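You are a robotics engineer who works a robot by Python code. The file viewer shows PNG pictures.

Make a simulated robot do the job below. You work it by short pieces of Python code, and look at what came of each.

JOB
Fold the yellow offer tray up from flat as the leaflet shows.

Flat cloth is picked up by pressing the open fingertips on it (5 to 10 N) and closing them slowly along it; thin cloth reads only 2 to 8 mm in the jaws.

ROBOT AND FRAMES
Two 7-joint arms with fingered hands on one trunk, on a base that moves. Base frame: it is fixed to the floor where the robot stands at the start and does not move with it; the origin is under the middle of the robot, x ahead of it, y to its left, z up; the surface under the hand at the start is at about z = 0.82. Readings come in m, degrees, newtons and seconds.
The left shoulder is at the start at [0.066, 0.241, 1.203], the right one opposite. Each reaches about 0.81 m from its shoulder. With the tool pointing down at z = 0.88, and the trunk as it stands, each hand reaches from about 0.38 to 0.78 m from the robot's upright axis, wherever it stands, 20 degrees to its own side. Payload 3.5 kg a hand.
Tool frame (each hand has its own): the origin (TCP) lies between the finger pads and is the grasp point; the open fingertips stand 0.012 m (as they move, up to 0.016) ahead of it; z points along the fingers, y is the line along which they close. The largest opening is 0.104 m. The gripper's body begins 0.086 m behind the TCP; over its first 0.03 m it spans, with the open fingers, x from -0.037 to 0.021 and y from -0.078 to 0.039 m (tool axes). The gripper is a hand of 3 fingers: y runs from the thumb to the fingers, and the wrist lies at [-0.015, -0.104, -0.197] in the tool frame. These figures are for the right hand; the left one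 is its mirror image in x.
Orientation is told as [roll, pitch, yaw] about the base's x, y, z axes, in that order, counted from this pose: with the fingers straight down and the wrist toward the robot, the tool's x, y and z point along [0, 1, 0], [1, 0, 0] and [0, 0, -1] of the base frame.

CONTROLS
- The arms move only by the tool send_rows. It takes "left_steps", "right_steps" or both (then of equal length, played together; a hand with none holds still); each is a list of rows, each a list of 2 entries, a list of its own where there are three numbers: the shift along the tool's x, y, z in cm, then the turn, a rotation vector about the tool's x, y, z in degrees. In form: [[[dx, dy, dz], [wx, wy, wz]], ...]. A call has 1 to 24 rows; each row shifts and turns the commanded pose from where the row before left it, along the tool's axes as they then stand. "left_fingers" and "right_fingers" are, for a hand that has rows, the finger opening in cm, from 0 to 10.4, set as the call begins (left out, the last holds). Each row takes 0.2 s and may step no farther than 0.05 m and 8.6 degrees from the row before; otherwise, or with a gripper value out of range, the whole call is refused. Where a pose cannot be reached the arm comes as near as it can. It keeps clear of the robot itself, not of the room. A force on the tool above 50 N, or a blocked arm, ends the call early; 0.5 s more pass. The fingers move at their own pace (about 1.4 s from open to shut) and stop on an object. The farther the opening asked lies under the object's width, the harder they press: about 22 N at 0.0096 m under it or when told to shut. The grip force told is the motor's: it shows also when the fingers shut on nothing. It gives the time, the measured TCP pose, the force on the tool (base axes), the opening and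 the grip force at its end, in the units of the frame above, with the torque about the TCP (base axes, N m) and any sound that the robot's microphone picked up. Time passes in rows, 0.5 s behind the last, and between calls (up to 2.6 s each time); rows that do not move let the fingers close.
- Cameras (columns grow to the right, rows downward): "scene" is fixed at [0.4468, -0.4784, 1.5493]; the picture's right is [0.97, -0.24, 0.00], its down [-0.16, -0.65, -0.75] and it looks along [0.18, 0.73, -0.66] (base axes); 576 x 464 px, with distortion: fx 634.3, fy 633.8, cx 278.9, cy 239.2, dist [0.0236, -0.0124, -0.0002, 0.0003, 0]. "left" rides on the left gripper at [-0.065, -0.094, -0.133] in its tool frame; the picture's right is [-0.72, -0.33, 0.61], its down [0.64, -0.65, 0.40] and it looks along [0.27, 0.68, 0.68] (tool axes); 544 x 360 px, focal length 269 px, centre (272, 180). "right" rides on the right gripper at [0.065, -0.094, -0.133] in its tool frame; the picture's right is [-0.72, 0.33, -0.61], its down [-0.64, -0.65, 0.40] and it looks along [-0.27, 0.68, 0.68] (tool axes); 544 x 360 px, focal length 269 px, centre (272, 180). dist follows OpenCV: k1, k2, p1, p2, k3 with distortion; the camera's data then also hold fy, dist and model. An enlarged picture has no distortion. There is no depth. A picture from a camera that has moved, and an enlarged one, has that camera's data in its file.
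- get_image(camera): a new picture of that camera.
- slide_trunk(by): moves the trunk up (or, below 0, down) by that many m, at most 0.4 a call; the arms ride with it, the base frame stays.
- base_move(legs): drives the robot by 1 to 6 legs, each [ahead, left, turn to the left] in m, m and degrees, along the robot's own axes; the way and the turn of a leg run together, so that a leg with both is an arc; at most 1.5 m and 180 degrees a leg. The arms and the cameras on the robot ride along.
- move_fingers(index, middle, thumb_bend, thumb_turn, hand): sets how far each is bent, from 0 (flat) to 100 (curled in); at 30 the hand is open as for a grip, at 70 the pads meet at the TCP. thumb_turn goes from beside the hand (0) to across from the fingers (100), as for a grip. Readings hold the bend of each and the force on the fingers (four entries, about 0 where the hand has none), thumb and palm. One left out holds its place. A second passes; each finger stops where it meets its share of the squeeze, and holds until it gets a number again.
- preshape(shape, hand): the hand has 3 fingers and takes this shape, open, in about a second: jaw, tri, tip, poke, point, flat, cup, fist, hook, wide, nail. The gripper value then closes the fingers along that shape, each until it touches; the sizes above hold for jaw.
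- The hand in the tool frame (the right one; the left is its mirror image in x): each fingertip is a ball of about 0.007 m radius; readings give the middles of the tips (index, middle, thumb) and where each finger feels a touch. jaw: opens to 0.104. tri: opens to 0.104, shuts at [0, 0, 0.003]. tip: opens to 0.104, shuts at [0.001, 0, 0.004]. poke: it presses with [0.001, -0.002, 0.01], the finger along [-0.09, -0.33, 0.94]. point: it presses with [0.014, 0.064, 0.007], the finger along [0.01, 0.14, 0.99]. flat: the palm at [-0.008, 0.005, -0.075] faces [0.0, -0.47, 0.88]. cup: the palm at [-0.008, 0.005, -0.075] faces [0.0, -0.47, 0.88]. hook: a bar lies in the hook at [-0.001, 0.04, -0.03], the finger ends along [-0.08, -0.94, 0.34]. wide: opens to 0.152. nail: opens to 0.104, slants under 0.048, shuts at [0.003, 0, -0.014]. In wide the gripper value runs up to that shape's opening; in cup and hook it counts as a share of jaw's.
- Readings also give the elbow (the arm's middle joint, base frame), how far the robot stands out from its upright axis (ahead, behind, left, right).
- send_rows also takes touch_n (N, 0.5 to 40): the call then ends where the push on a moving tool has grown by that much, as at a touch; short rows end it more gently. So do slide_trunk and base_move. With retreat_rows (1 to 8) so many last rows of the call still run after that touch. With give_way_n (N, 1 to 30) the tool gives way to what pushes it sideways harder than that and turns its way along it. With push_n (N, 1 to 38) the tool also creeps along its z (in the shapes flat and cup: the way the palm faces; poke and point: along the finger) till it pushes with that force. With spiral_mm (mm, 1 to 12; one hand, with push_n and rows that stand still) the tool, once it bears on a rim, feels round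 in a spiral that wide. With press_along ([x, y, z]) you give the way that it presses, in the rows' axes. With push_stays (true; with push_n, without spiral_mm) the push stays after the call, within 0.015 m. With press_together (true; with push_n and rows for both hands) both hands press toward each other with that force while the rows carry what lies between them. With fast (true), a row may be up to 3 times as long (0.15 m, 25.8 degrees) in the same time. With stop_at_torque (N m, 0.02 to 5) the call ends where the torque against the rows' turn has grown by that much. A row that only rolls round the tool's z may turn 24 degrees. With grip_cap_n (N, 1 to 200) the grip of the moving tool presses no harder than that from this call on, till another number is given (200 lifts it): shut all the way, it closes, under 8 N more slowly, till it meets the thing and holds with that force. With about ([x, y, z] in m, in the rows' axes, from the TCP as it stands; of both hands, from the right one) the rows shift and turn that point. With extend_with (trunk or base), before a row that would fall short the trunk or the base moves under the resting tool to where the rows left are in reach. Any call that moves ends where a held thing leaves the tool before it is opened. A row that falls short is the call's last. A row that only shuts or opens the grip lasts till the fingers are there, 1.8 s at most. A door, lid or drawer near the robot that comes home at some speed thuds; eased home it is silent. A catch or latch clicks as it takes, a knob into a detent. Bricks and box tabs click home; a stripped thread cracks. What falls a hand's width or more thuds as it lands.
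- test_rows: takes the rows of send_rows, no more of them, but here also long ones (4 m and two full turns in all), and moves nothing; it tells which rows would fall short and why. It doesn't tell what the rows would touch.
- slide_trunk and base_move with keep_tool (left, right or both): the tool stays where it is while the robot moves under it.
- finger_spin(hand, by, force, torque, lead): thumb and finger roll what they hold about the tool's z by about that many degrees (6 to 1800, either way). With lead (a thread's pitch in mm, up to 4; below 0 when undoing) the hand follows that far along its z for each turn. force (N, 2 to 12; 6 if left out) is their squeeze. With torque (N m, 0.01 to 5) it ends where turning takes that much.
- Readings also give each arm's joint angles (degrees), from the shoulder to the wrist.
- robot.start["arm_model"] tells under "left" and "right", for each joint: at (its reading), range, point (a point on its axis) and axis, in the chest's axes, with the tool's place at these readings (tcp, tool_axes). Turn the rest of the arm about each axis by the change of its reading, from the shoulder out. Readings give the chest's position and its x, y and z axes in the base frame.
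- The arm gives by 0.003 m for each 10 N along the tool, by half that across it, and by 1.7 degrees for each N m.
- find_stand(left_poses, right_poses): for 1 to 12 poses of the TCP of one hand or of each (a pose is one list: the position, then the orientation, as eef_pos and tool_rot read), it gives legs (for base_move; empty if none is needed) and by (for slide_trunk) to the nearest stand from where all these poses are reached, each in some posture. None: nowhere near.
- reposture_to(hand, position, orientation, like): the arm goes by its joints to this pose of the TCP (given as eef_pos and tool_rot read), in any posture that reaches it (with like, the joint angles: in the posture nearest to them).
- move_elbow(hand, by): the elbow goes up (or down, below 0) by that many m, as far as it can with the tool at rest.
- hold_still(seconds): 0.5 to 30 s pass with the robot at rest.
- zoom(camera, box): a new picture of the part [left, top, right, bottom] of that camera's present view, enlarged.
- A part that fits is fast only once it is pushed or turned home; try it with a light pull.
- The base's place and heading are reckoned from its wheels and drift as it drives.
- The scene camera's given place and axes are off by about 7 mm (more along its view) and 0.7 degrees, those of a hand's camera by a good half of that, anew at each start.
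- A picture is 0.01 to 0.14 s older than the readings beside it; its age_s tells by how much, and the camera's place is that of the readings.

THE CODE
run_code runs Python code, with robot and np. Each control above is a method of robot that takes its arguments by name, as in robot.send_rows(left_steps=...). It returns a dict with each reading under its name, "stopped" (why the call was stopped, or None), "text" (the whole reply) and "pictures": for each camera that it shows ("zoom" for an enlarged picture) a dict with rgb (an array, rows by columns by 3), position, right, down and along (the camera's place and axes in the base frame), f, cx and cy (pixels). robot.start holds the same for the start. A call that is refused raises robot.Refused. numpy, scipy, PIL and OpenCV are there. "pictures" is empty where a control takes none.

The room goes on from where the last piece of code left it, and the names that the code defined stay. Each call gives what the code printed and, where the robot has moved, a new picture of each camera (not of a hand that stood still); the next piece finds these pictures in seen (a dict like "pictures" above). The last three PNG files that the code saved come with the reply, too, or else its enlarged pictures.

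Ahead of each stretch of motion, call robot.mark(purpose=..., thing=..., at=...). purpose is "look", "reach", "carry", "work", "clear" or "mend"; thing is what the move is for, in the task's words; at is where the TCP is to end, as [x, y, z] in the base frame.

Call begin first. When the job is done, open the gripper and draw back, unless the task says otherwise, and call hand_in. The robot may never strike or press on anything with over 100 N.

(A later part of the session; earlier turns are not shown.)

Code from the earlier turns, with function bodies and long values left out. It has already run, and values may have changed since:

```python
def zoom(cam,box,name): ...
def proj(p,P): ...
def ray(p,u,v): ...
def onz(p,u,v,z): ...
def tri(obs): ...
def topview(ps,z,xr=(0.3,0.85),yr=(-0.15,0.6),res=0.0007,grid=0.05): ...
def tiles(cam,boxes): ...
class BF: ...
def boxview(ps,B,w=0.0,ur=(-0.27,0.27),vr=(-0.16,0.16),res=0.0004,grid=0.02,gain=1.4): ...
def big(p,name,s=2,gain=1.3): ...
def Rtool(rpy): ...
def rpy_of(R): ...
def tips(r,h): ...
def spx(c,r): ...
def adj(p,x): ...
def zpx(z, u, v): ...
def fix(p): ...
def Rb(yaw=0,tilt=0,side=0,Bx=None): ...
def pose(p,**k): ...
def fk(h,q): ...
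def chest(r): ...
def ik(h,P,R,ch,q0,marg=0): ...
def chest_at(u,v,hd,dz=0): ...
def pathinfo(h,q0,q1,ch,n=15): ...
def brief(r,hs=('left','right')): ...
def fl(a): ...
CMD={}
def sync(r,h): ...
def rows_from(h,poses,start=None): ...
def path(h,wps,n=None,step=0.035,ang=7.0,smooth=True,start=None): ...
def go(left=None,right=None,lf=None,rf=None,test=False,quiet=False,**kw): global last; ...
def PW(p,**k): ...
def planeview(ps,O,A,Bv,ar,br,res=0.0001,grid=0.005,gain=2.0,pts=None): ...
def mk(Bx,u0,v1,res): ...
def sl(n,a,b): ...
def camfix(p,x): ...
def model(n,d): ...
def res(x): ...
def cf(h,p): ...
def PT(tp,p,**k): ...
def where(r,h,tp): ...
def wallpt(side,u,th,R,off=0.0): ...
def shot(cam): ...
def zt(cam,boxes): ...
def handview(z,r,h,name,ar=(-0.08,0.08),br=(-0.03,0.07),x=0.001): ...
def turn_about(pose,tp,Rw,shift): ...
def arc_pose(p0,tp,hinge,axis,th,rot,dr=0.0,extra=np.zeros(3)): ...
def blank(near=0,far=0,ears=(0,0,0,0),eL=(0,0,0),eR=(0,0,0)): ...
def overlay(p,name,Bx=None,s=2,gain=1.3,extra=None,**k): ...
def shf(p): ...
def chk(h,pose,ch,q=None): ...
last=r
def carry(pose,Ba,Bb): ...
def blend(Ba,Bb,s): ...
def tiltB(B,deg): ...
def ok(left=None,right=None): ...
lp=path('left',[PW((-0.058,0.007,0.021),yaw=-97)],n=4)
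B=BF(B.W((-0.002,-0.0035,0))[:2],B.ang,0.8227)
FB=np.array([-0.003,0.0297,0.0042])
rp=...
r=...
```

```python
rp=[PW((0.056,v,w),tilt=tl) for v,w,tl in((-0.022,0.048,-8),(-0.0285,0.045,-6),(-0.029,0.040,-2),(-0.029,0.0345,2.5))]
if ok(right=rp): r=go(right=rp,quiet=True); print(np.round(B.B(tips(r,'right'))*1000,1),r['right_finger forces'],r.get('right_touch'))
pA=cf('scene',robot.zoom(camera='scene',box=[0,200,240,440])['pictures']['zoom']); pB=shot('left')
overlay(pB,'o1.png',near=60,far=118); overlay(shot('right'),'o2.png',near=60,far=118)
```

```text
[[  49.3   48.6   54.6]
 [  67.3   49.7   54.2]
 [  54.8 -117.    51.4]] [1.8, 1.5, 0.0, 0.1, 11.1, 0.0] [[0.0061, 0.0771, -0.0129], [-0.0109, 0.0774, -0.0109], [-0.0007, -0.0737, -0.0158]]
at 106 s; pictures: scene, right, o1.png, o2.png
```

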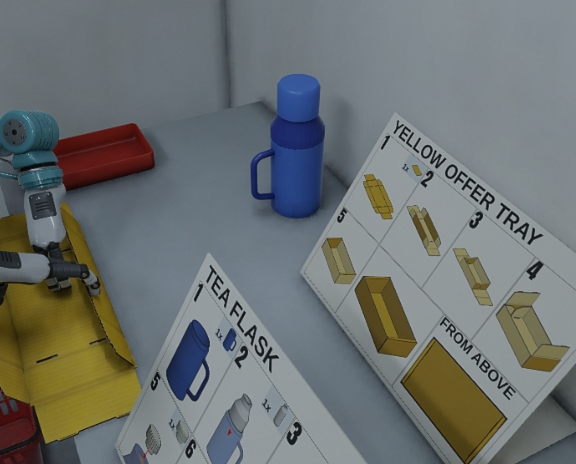

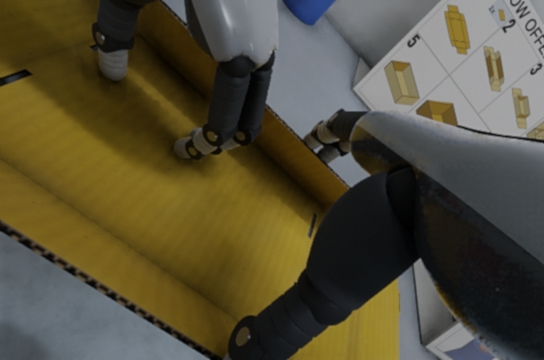

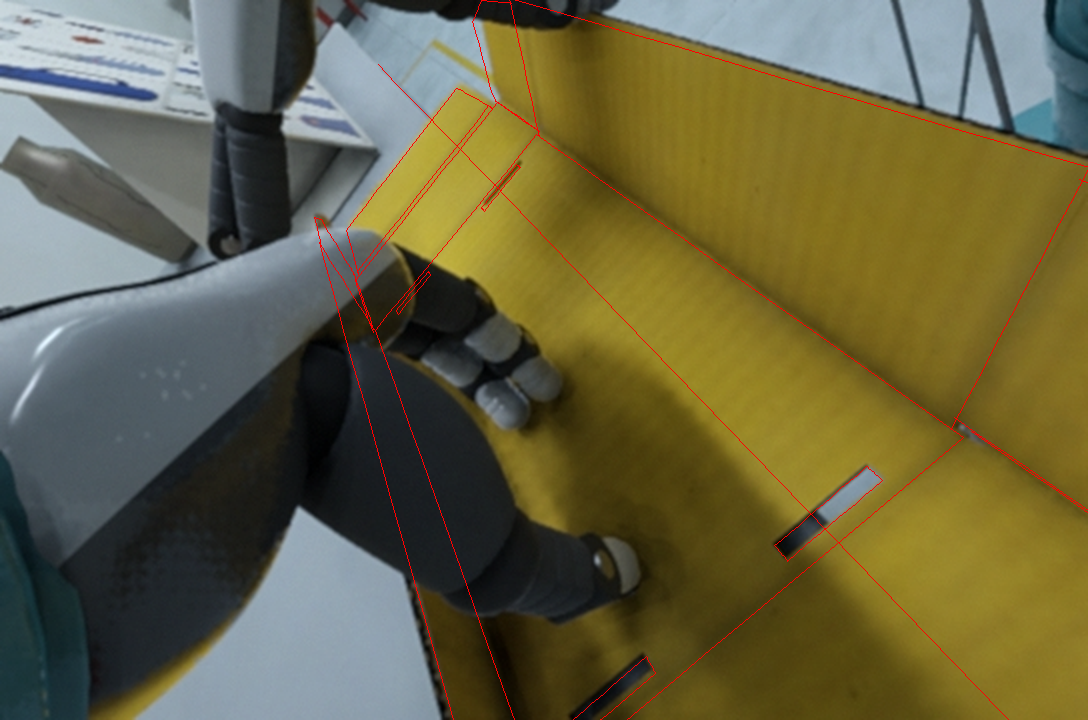

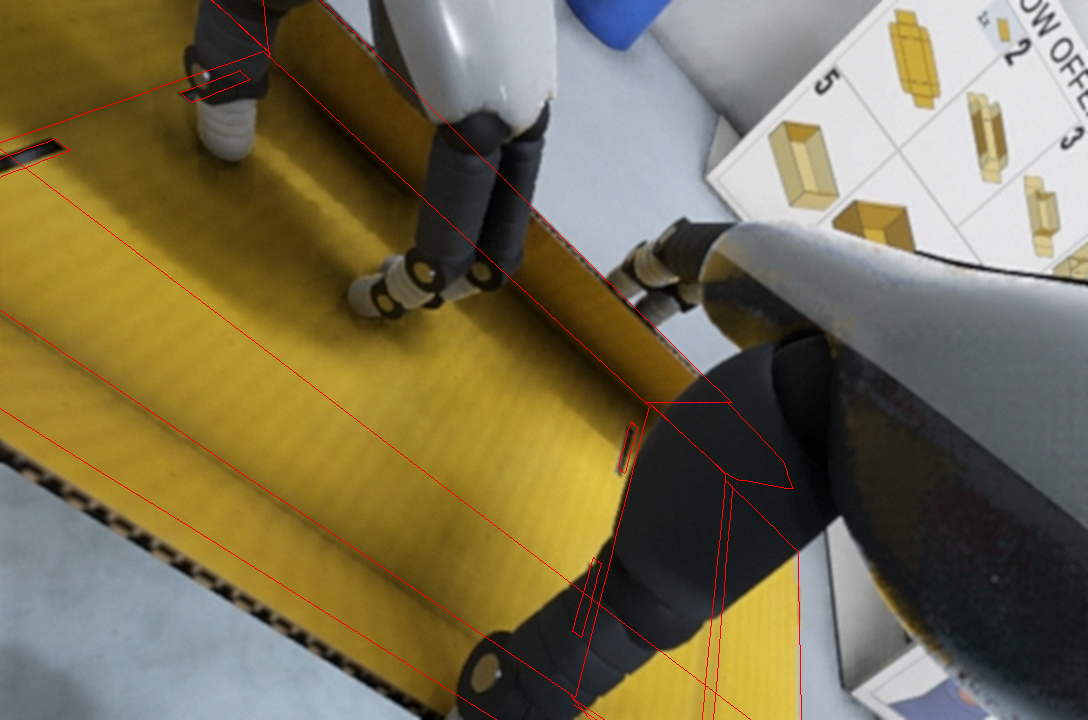

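```python
brief(last); print(last['right_fingertips'])
a=zoom('left',[230,0,350,60],'z1.png'); a=zoom('right',[170,280,290,360],'z2.png'); a=zoom('scene',[0,240,90,330],'z3.png')
```

```text
t 105.7 stopped: None
left tcp [-53.6  11.1  11.8] rot [0.8, 0.4, -83.6] F(box) [-0.5 -3.  31.3] w 0.0566 g 0.0 jaw ff [1.7, 7.0, 0.0, 0.0, 22.8, 0.0]
   tips [[-19.1, 1.4, 8.5], [-17.5, 17.9, 8.2], [-90.2, 15.1, 8.9]] q [36.0, 28.0, -30.0, 96.0, 70.0, -86.0, -58.0] elb [-0.3  -0.2   0.15]
right tcp [ 55.2 -32.6  38.3] rot [0.3, -1.9, 12.8] F(box) [ 1.5 -3.   9.6] w 0.1514 g 0.1 wide ff [1.8, 1.5, 0.0, 0.1, 11.1, 0.0]
   tips [[49.3, 48.6, 54.6], [67.3, 49.7, 54.2], [54.8, -117.0, 51.4]] q [84.0, 9.0, -108.0, 112.0, 32.0, -87.0, 108.0] elb [ 0.34 -0.11  0.3 ]
   | left_touch: [[-0.0091, 0.0373, 0.0108], [0.0073, 0.0334, 0.011], [-0.0043, -0.0401, 0.012]]
   | right_touch: [[0.0061, 0.0771, -0.0129], [-0.0109, 0.0774, -0.0109], [-0.0007, -0.0737, -0.0158]]
   | right joints allow a turn about the tool's z of: [90.0, -90.0]
   | stops so far: 1
[[0.0062, 0.0817, -0.0136], [-0.0118, 0.0828, -0.0132], [0.0003, -0.0839, -0.0159]]
at 106 s; pictures: z1.png, z2.png, z3.png
```

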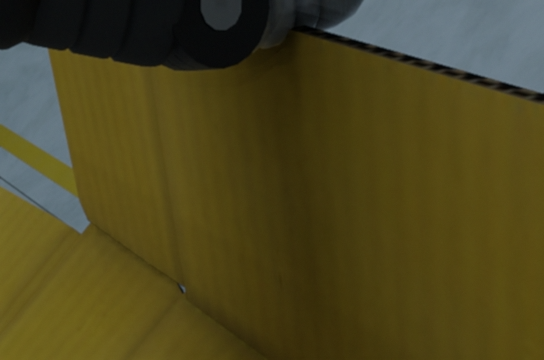

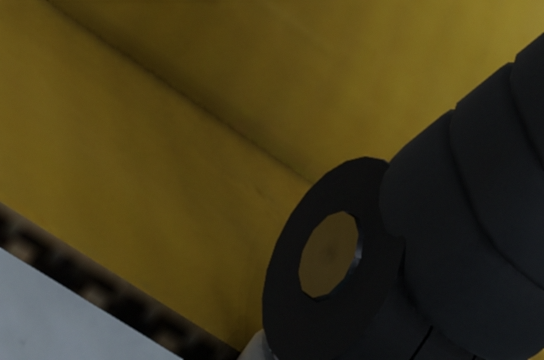

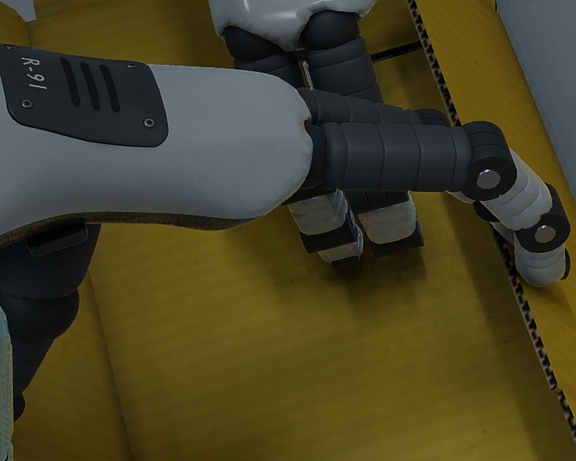

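```python
rp=[PW((0.056,v,w),tilt=tl) for v,w,tl in((-0.0255,0.0395,1),(-0.018,0.0425,0),(-0.009,0.044,-0.8),(0.0,0.044,-1.2))]
r=go(right=rp,quiet=True); print(np.round(B.B(tips(r,'right'))*1000,1),r['right_finger forces'],r['right_contact_force'])
if r['right_finger forces'][4]<7:
    rp=[PW((0.056,0.001,w),tilt=tl) for w,tl in((0.044,-0.6),(0.044,0),(0.044,0),(0.044,0))]
    r=go(right=rp,rf=11.0); print(r['right_fingertips'])
overlay(shot('left'),'o1.png',near=116,far=116); overlay(shot('right'),'o2.png',near=116,far=116)
```

```text
[[ 47.9  81.   59.4]
 [ 66.7  80.3  57. ]
 [ 54.7 -85.5  62.9]] [1.0, 0.1, 0.1, 0.0, 4.0, 0.0] [-0.8, -0.9, 4.1]
t 108.0 stopped: None
left tcp [-53.8  11.5  11.9] rot [0.9, 0.3, -83.8] F(box) [-1.1 -3.9 32.2] w 0.0565 g 0.1 jaw ff [7.2, 6.1, 0.0, 0.0, 19.7, 0.0]
   tips [[-20.0, 1.2, 8.4], [-18.1, 18.6, 7.5], [-90.4, 15.6, 8.9]] q [36.0, 28.0, -30.0, 96.0, 70.0, -86.0, -58.0] elb [-0.3  -0.19  0.15]
right tcp [54.9 -0.3 47.3] rot [0.2, 0.3, 13.0] F(box) [-0.2  0.5  6.9] w 0.1488 g 4.6 wide ff [1.6, 0.3, 0.1, 0.0, 6.4, 0.0]
   tips [[48.9, 78.7, 58.4], [65.3, 79.2, 57.8], [55.3, -82.1, 60.8]] q [87.0, 9.0, -106.0, 106.0, 38.0, -82.0, 102.0] elb [ 0.34 -0.1   0.32]
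   | left_mean force: [-2.98, -0.23, 32.51]
   | left_touch: [[-0.0087, 0.0371, 0.0111], [0.0065, 0.0336, 0.0122], [-0.0038, -0.0394, 0.0123]]
   | right_mean force: [0.09, -0.1, 6.61]
   | right_touch: [[0.0058, 0.0729, -0.0153], -, [-0.001, -0.0706, -0.0145]]
   | right joints allow a turn about the tool's z of: [110.0, -60.0]
   | stops so far: 1
[[0.006, 0.079, -0.0115], [-0.0104, 0.0795, -0.011], [-0.0002, -0.0818, -0.0131]]
at 108 s; pictures: scene, right, o1.png, o2.png
```

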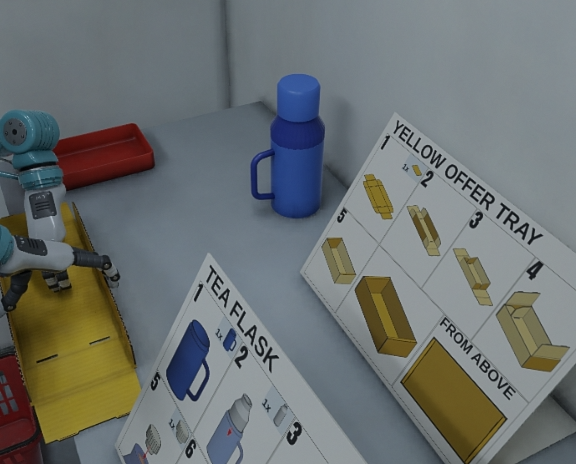

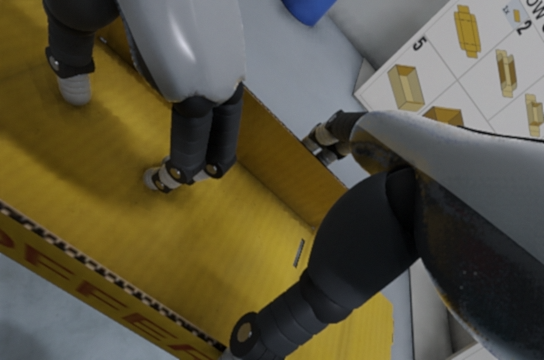

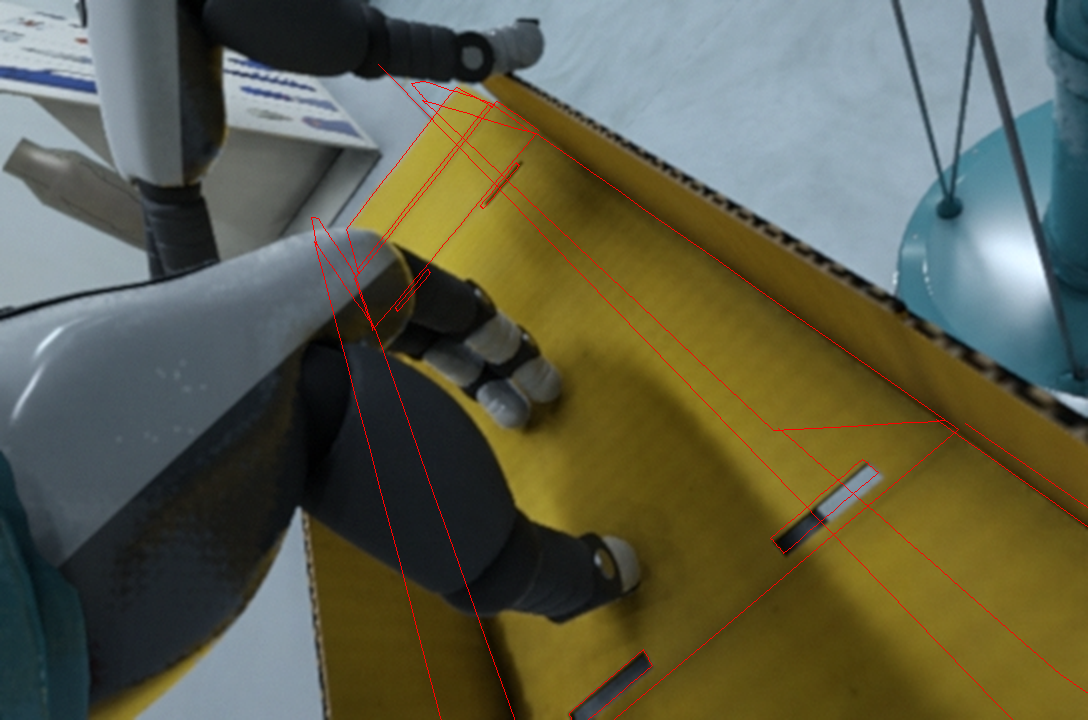

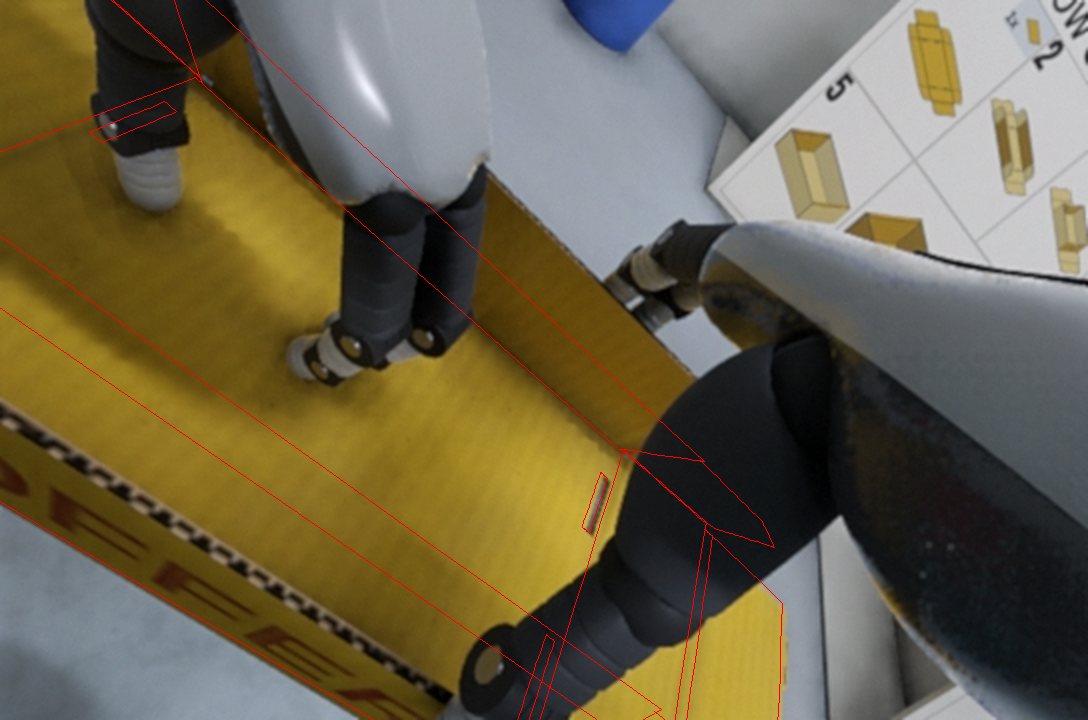

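```python
r=robot.hold_still(seconds=0.5); last=r; brief(r); print(r['right_fingertips'])
overlay(shot('left'),'o1.png',near=100,far=100)
```

```text
t 108.5 stopped: None
left tcp [-54.1  11.7  12. ] rot [0.7, -0.1, -83.6] F(box) [-2.  -3.1 32.2] w 0.0552 g 0.0 jaw ff [12.6, 5.0, 0.0, 0.1, 14.6, 0.1]
   tips [[-20.2, 1.5, 8.8], [-18.4, 18.9, 7.8], [-89.2, 15.3, 8.6]] q [36.0, 28.0, -30.0, 96.0, 70.0, -86.0, -58.0] elb [-0.3  -0.19  0.15]
right tcp [54.6 -0.3 47.2] rot [0.2, 0.3, 13.0] F(box) [ 0.5 -0.3  6.2] w 0.1487 g 4.8 wide ff [1.5, 0.1, 0.0, 0.1, 6.4, 0.0]
   tips [[48.6, 78.8, 58.3], [65.0, 79.3, 57.7], [55.0, -82.0, 60.7]] q [87.0, 9.0, -106.0, 106.0, 38.0, -82.0, 102.0] elb [ 0.34 -0.1   0.32]
   | left_mean force: [-3.44, 0.93, 32.59]
   | left_touch: [[-0.01, 0.0363, 0.0126], [0.008, 0.034, 0.012], [-0.004, -0.0406, 0.0123]]
   | right_mean force: [-0.12, -0.33, 6.61]
   | right_touch: [[0.0057, 0.0731, -0.0147], -, [-0.0007, -0.0706, -0.0143]]
   | stops so far: 1
[[0.006, 0.079, -0.0115], [-0.0104, 0.0795, -0.011], [-0.0002, -0.0818, -0.0131]]
at 109 s; pictures: scene, o1.png
```

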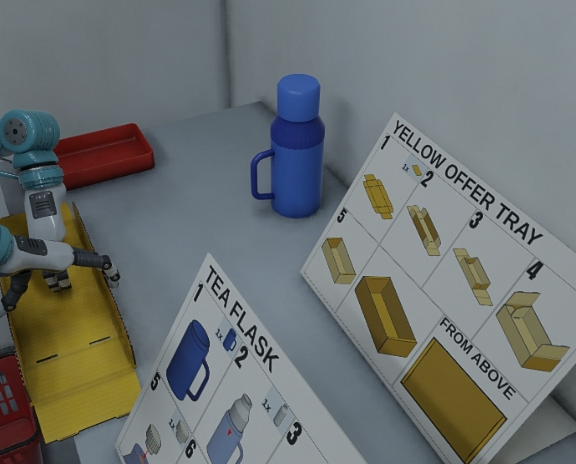

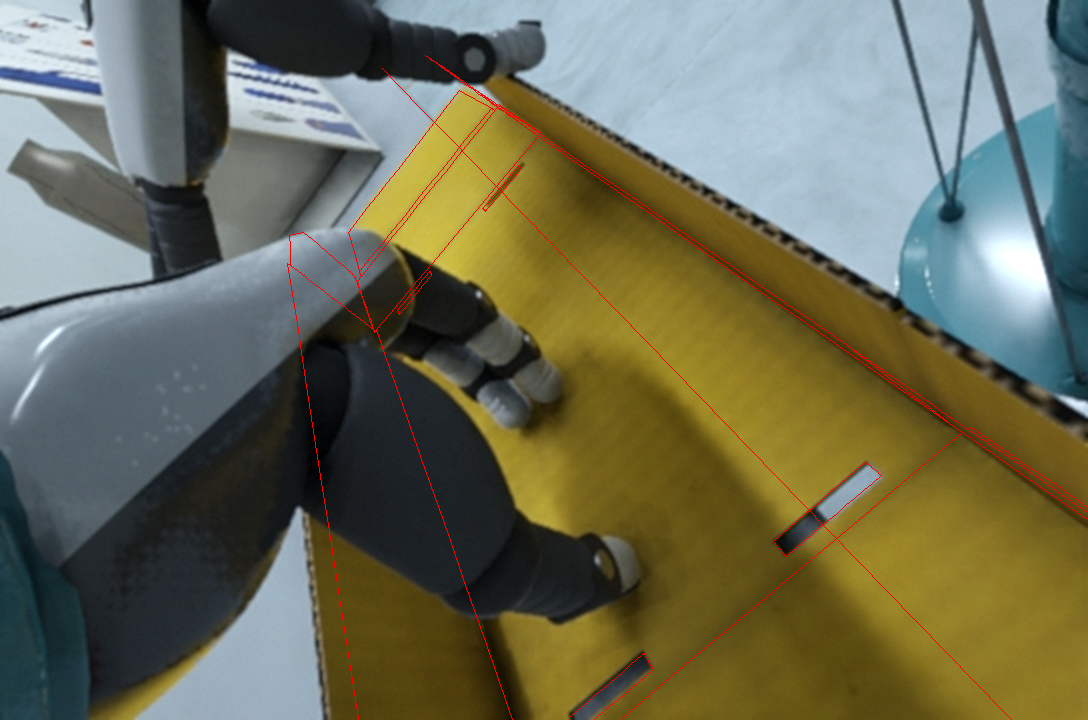

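```python
p0=CMD['right']
rp=[(p0[0]+B.w*d+B.v*e,p0[1]) for d,e in((0.003,0.001),(0.005,0.002),(0.006,0.002),(0.006,0.002),(0.006,0.002),(0.006,0.002))]
r=go(right=rp,rf=12.0,push_n=2); print(r['right_fingertips'])
overlay(shot('left'),'o1.png',near=105,far=105)
```

```text
t 109.9 stopped: None
left tcp [-53.6  11.6  11.8] rot [0.8, -0.3, -83.7] F(box) [-1.7 -2.2 31.3] w 0.0548 g 0.0 jaw ff [6.2, 9.2, 0.0, 0.1, 16.4, 0.1]
   tips [[-19.7, 1.3, 8.7], [-18.4, 19.2, 8.5], [-89.4, 15.3, 8.1]] q [35.0, 28.0, -30.0, 96.0, 70.0, -86.0, -58.0] elb [-0.3  -0.19  0.15]
right tcp [55.9  3.2 51. ] rot [0.3, 0.0, 13.0] F(box) [ 0.5 -0.   1.6] w 0.1452 g 5.3 wide ff [1.2, 0.0, 0.1, 0.1, 2.8, 0.0]
   tips [[50.3, 79.4, 61.0], [67.2, 80.3, 60.8], [55.8, -77.3, 63.4]] q [87.0, 9.0, -106.0, 106.0, 38.0, -82.0, 102.0] elb [ 0.34 -0.11  0.32]
   | left_mean force: [-2.46, 0.65, 31.72]
   | left_touch: [[-0.0093, 0.0369, 0.0126], [0.0075, 0.0343, 0.0123], [-0.0039, -0.0396, 0.011]]
   | right_mean force: [-0.48, -0.32, 1.46]
   | right_touch: [[0.0056, 0.0714, -0.0107], -, [-0.0004, -0.0699, -0.0119]]
   | right joints allow a turn about the tool's z of: [110.0, -60.0]
   | stops so far: 1
[[0.0056, 0.0762, -0.01], [-0.0113, 0.0771, -0.0099], [0.0003, -0.0805, -0.0124]]
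at 110 s; pictures: scene, right, o1.png
```

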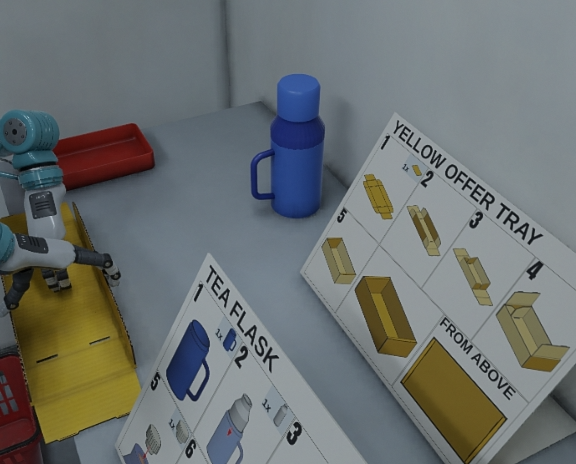

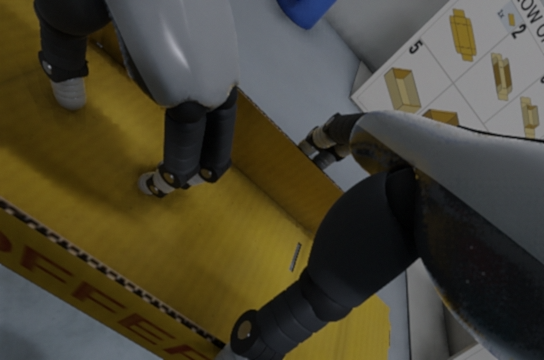

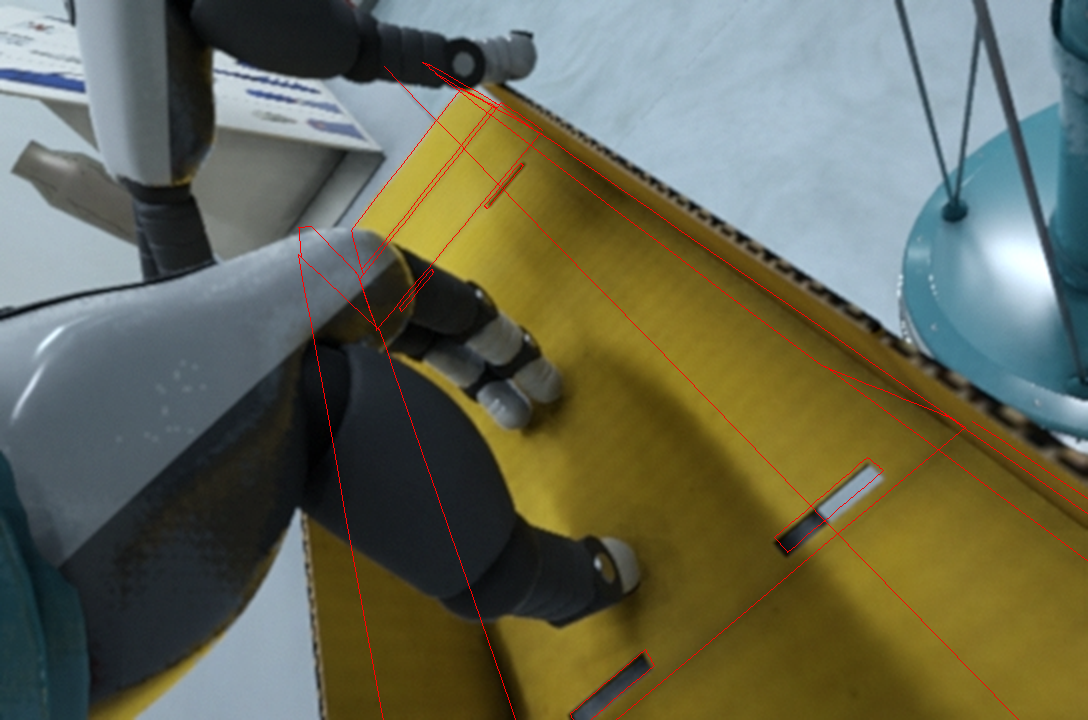

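```python
print(last['right_bend'])
r=robot.move_fingers(index=28,middle=28,thumb_bend=28,hand='right'); last=r; brief(r); print(r['right_bend'],r['right_fingertips'])
overlay(shot('left'),'o1.png',near=112,far=112)
```

```text
[19.0, 20.0, 0.0, 100.0]
t 111.2 stopped: None
left tcp [-54.   10.3  13.3] rot [0.5, -0.3, -83.5] F(box) [-3.  -2.5 33.4] w 0.0545 g 0.1 jaw ff [13.7, 1.9, 0.0, 0.0, 17.6, 0.0]
   tips [[-20.1, 0.2, 10.2], [-18.8, 18.1, 10.0], [-89.1, 14.4, 9.4]] q [35.0, 28.0, -30.0, 96.0, 70.0, -86.0, -58.0] elb [-0.3  -0.2   0.15]
right tcp [55.5  2.8 50.7] rot [0.1, -0.6, 13.0] F(box) [-1.   0.7  4.4] w 0.1314 g 2.2 fingers ff [0.6, 1.9, 0.0, 0.0, 2.4, 0.0]
   tips [[49.6, 75.0, 56.5], [67.2, 73.7, 50.5], [61.8, -71.8, 55.8]] q [87.0, 9.0, -106.0, 106.0, 37.0, -82.0, 102.0] elb [ 0.34 -0.11  0.32]
   | left_mean force: [-2.9, 1.27, 32.95]
   | left_touch: [[-0.0101, 0.0372, 0.012], [0.0069, 0.0333, 0.0126], [-0.0028, -0.0391, 0.013]]
   | right_mean force: [0.07, 0.46, 3.23]
   | right_touch: [[0.0068, 0.065, -0.0101], [-0.0113, 0.0652, 0.0012], [-0.0052, -0.0647, -0.0107]]
   | stops so far: 1
[23.0, 23.0, 2.0, 100.0] [[0.0059, 0.0723, -0.005], [-0.0117, 0.0709, 0.0009], [-0.0062, -0.0746, -0.0059]]
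at 111 s; pictures: scene, right, o1.png
```

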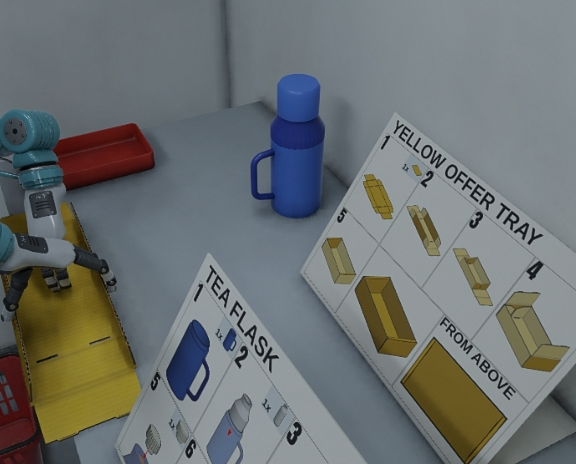

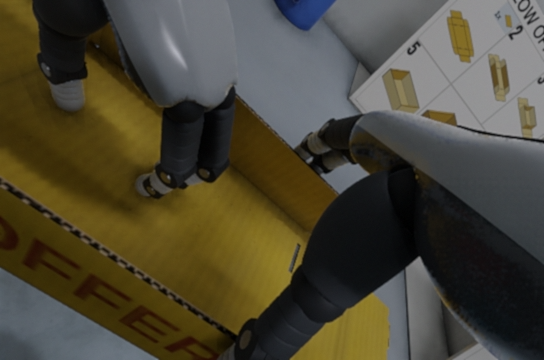

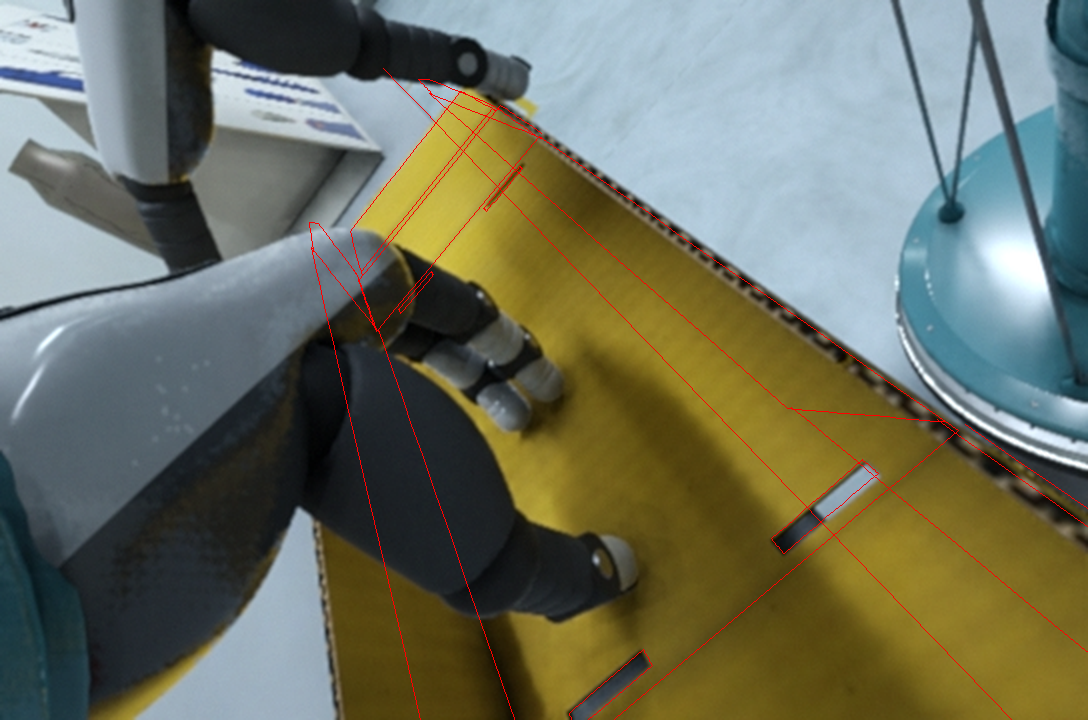

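```python
sync(last,'left'); sync(last,'right')
robot.mark(purpose='clear',thing='left hand out from between the long walls',at=fl(B.W((-0.06,0.003,0.085))))
lp=path('left',[PW((-0.055,0.010,0.035),yaw=-96),PW((-0.06,0.003,0.098),yaw=-92)],step=0.022)
if ok(lp): r=go(lp); sync(r,'left'); print(r['right_bend'],r['right_fingertips'])
overlay(shot('left'),'o1.png',near=108,far=108)
overlay(cf('scene',robot.zoom(camera='scene',box=[0,200,240,440])['pictures']['zoom']),'o2.png',near=108,far=108)
```

```text
t 112.5 stopped: None
left tcp [-61.4   3.2  81.4] rot [-0.4, 0.6, -79.5] F(box) [-0.3  0.1 -0.2] w 0.0545 g 0.1 jaw ff [0.1, 0.1, 0.1, 0.1, 0.1, 0.0]
   tips [[-28.5, -4.5, 77.0], [-26.5, 12.5, 76.9], [-96.8, 4.8, 78.1]] q [39.0, 31.0, -27.0, 106.0, 73.0, -93.0, -44.0] elb [-0.31 -0.18  0.17]
right tcp [55.3  4.5 49.4] rot [0.2, -0.3, 12.8] F(box) [-0.   0.7  3.2] w 0.1226 g 2.5 fingers ff [1.5, 1.2, 0.0, 0.0, 2.2, 0.1]
   tips [[46.9, 71.6, 52.6], [66.4, 71.7, 46.6], [67.2, -65.4, 52.5]] q [87.0, 9.0, -106.0, 106.0, 37.0, -82.0, 102.0] elb [ 0.34 -0.11  0.32]
   | right_touch: [[0.0081, 0.0598, -0.009], [-0.011, 0.061, 0.0026], [-0.0101, -0.0602, -0.0101]]
   | left joints allow a turn about the tool's z of: [150.0, -90.0]
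   | stops so far: 1
[26.0, 25.0, 16.0, 100.0] [[0.0086, 0.0671, -0.0028], [-0.0109, 0.0672, 0.0031], [-0.012, -0.0698, -0.0035]]
at 113 s; pictures: scene, right, left, o1.png, o2.png
```

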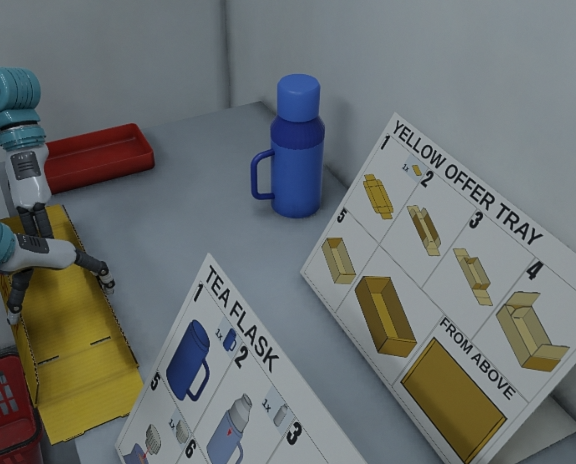

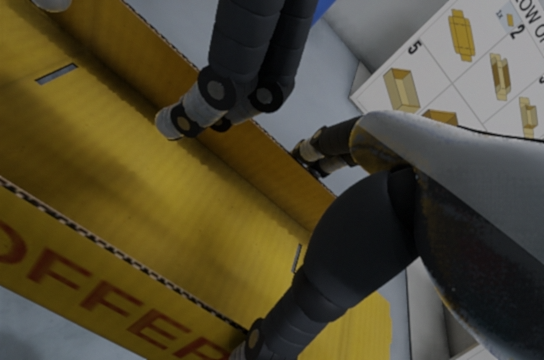

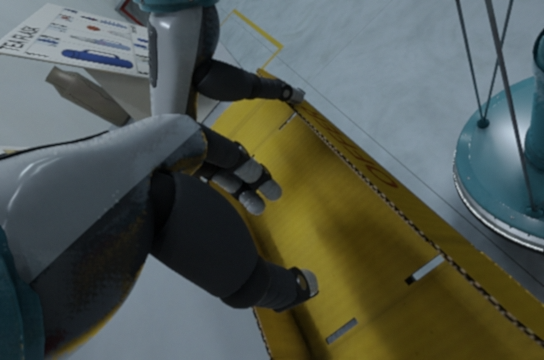

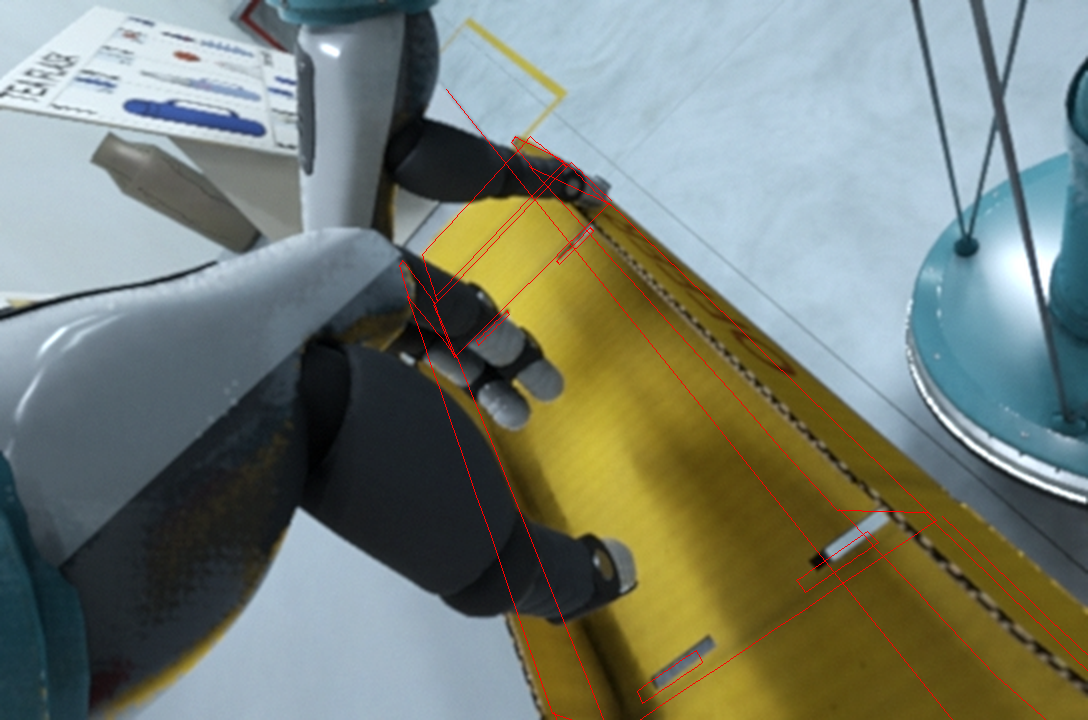

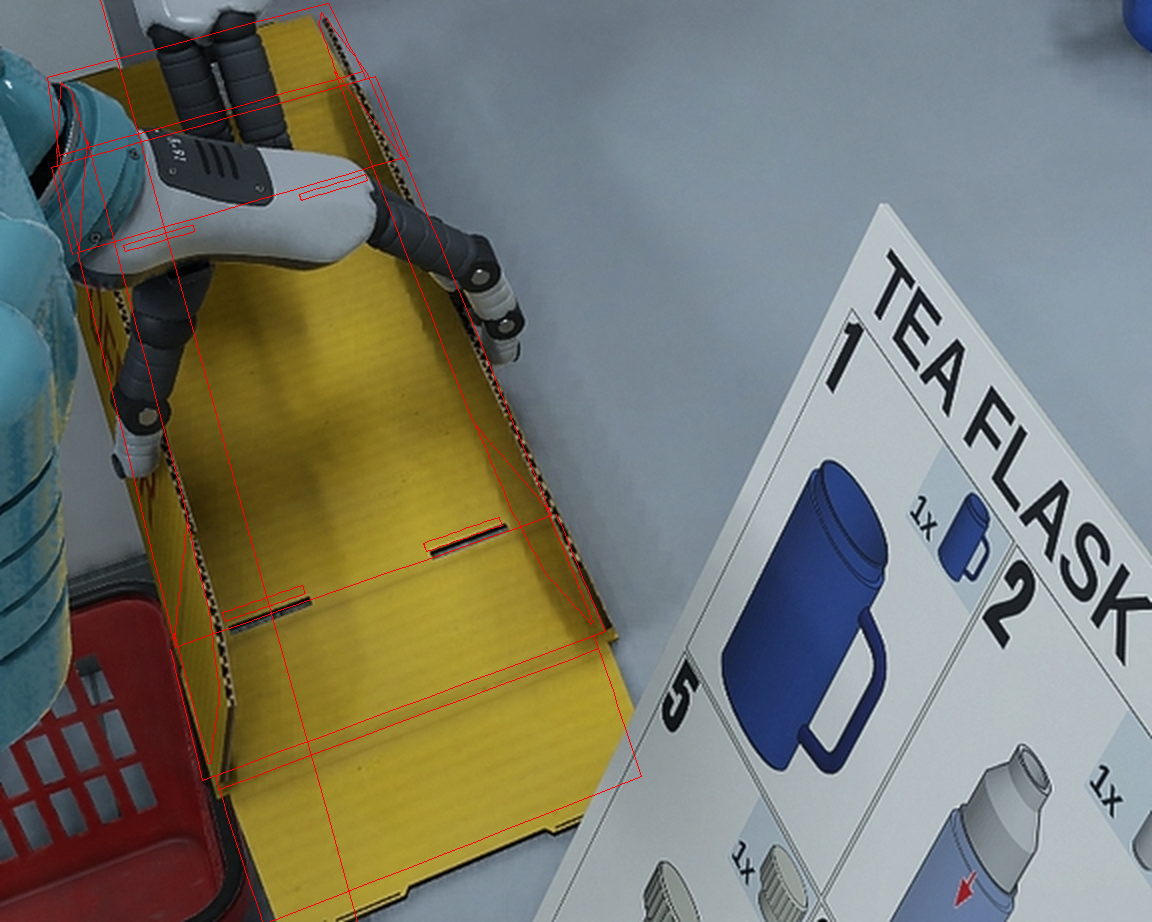

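```python
B=BF(B.W((0.0,-0.001,0))[:2],B.ang+2.0,0.8227)
robot.mark(purpose='work',thing='overbend both long walls so they stay upright',at=fl(B.W((0.056,0.002,0.036))))
sync(last,'right')
rp=path('right',[PW((0.056,0.003,0.043))],n=2)
r=go(right=rp,quiet=True)
r=robot.move_fingers(index=55,middle=55,thumb_bend=55,hand='right'); last=r; brief(r,('right',)); print(r['right_bend'],r['right_fingertips'])
r=robot.hold_still(seconds=1.0); last=r; brief(r,('right',)); print(r['right_bend'],r['right_fingertips'])
overlay(cf('scene',robot.zoom(camera='scene',box=[0,200,240,440])['pictures']['zoom']),'o2.png',near=125,far=125)
```

```text
t 114.3 stopped: None
right tcp [55.8  1.7 43.9] rot [0.0, -0.2, 15.0] F(box) [0.7 0.5 3.2] w 0.1071 g 3.9 fingers ff [1.4, 2.6, 0.0, 0.0, 3.4, 0.0]
   tips [[49.0, 57.6, 41.6], [66.3, 57.8, 38.8], [68.7, -62.7, 45.2]] q [86.0, 10.0, -106.0, 106.0, 36.0, -80.0, 101.0] elb [ 0.34 -0.12  0.32]
   | left_mean force: [-0.26, 0.31, 0.15]
   | right_mean force: [0.47, 0.39, 3.63]
   | right_touch: [[0.0069, 0.0508, 0.0049], [-0.0114, 0.0509, 0.0065], [-0.0132, -0.0585, 0.0001]]
   | stops so far: 1
[34.0, 32.0, 34.0, 100.0] [[0.0068, 0.0559, 0.0025], [-0.0105, 0.0561, 0.0053], [-0.0128, -0.0644, -0.0015]]
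t 115.3 stopped: None
right tcp [55.8  1.8 44. ] rot [0.0, -0.2, 15.0] F(box) [0.5 0.6 4.4] w 0.1067 g 3.5 fingers ff [1.5, 2.5, 0.1, 0.0, 3.4, 0.1]
   tips [[49.3, 57.9, 41.0], [66.3, 57.9, 38.9], [67.6, -63.7, 45.6]] q [86.0, 10.0, -106.0, 106.0, 36.0, -80.0, 101.0] elb [ 0.34 -0.12  0.32]
   | left_mean force: [-0.08, 0.1, -0.06]
   | right_mean force: [0.24, -0.17, 3.72]
   | right_touch: [[0.0075, 0.0497, 0.0039], [-0.0107, 0.0512, 0.0054], [-0.0124, -0.0592, -0.0002]]
   | stops so far: 1
[34.0, 32.0, 25.0, 98.0] [[0.0065, 0.0561, 0.0032], [-0.0105, 0.0561, 0.0053], [-0.0117, -0.0655, -0.0018]]
at 115 s; pictures: scene, right, o2.png
```

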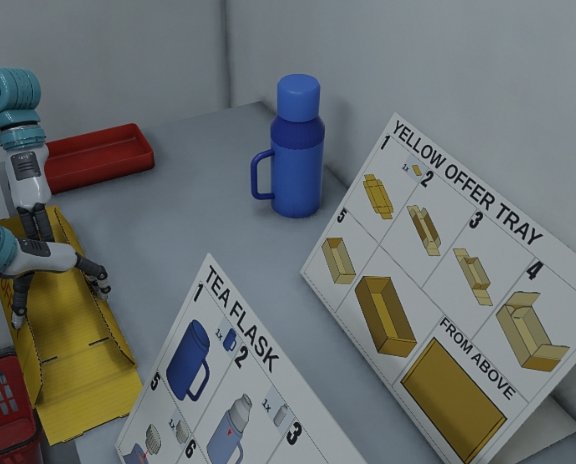

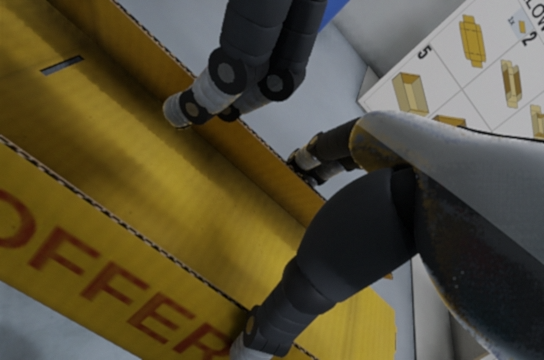

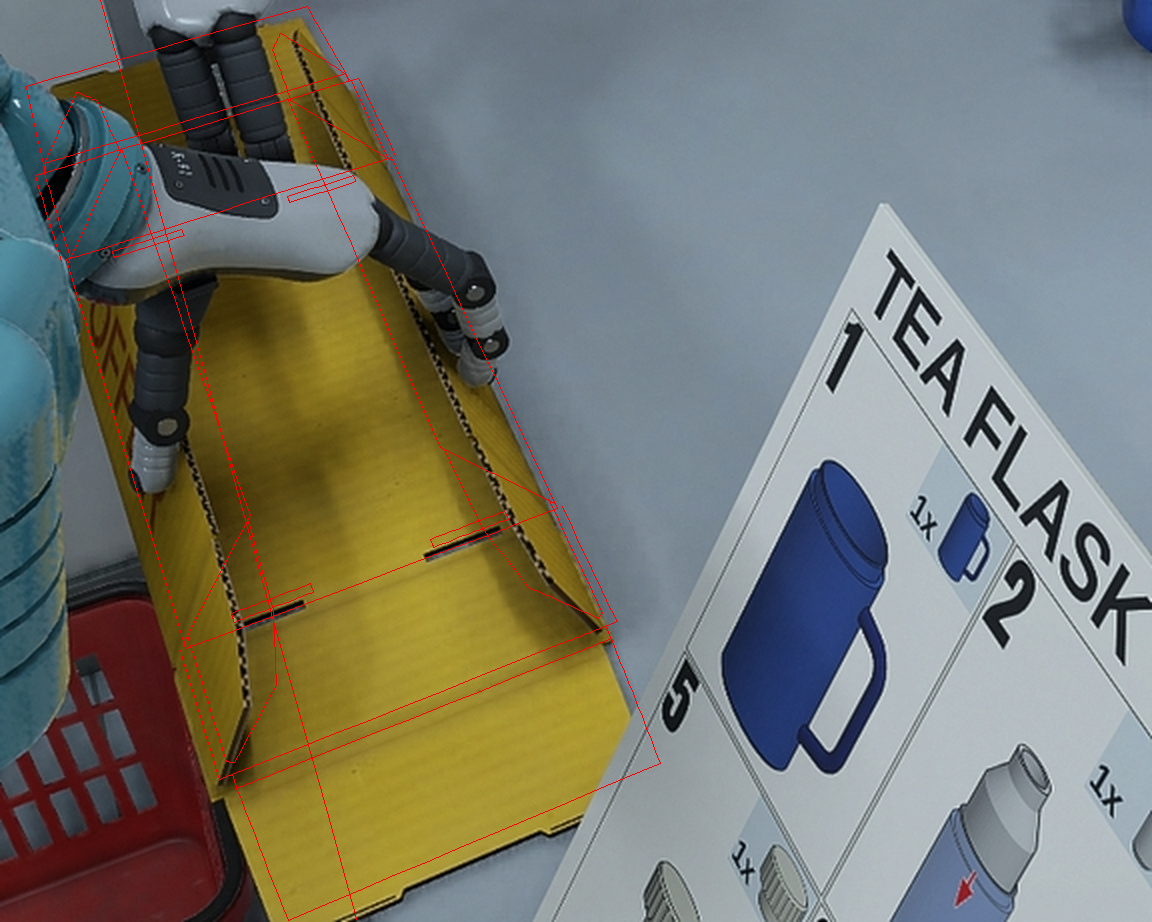

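```python
B=BF(B.W((0.002,-0.002,0))[:2],B.ang-0.6,0.8227)
sync(last,'right')
rp=path('right',[PW((0.054,0.003,0.037))],n=4); rp+=[rp[-1]]*4
r=go(right=rp,rf=4.2,grip_cap_n=200); print(r['right_bend'],r['right_fingertips'])
overlay(cf('scene',robot.zoom(camera='scene',box=[0,200,240,440])['pictures']['zoom']),'o2.png',near=130,far=130)
```

```text
t 117.0 stopped: None
left tcp [-62.9   7.6  81. ] rot [-0.4, 0.5, -79.5] F(box) [ 1.  -0.2  0.1] w 0.0545 g 0.2 jaw ff [0.0, 0.1, 0.0, 0.0, 0.0, 0.0]
   tips [[-30.1, -1.0, 76.7], [-27.6, 16.0, 76.5], [-98.2, 10.0, 77.6]] q [39.0, 31.0, -27.0, 106.0, 73.0, -93.0, -44.0] elb [-0.32 -0.17  0.17]
right tcp [53.5  4.3 39. ] rot [0.2, -0.1, 14.5] F(box) [0.5 1.  8.8] w 0.0872 g 4.9 wide ff [3.8, 0.1, 0.1, 0.1, 3.7, 0.0]
   tips [[46.4, 48.1, 34.7], [64.2, 55.8, 34.7], [59.8, -47.0, 35.9]] q [86.0, 10.0, -106.0, 106.0, 36.0, -80.0, 101.0] elb [ 0.34 -0.11  0.31]
   | left_mean force: [0.09, -0.06, 0.18]
   | right_mean force: [0.08, -0.77, 8.27]
   | right_touch: [[0.0072, 0.0398, 0.0069], -, [-0.0065, -0.0475, 0.0076]]
   | right joints allow a turn about the tool's z of: [80.0, -60.0]
   | stops so far: 1
[41.0, 36.0, 34.0, 100.0] [[0.0069, 0.0439, 0.0044], [-0.0109, 0.0515, 0.0044], [-0.0062, -0.0513, 0.003]]
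at 117 s; pictures: scene, right, o2.png
```

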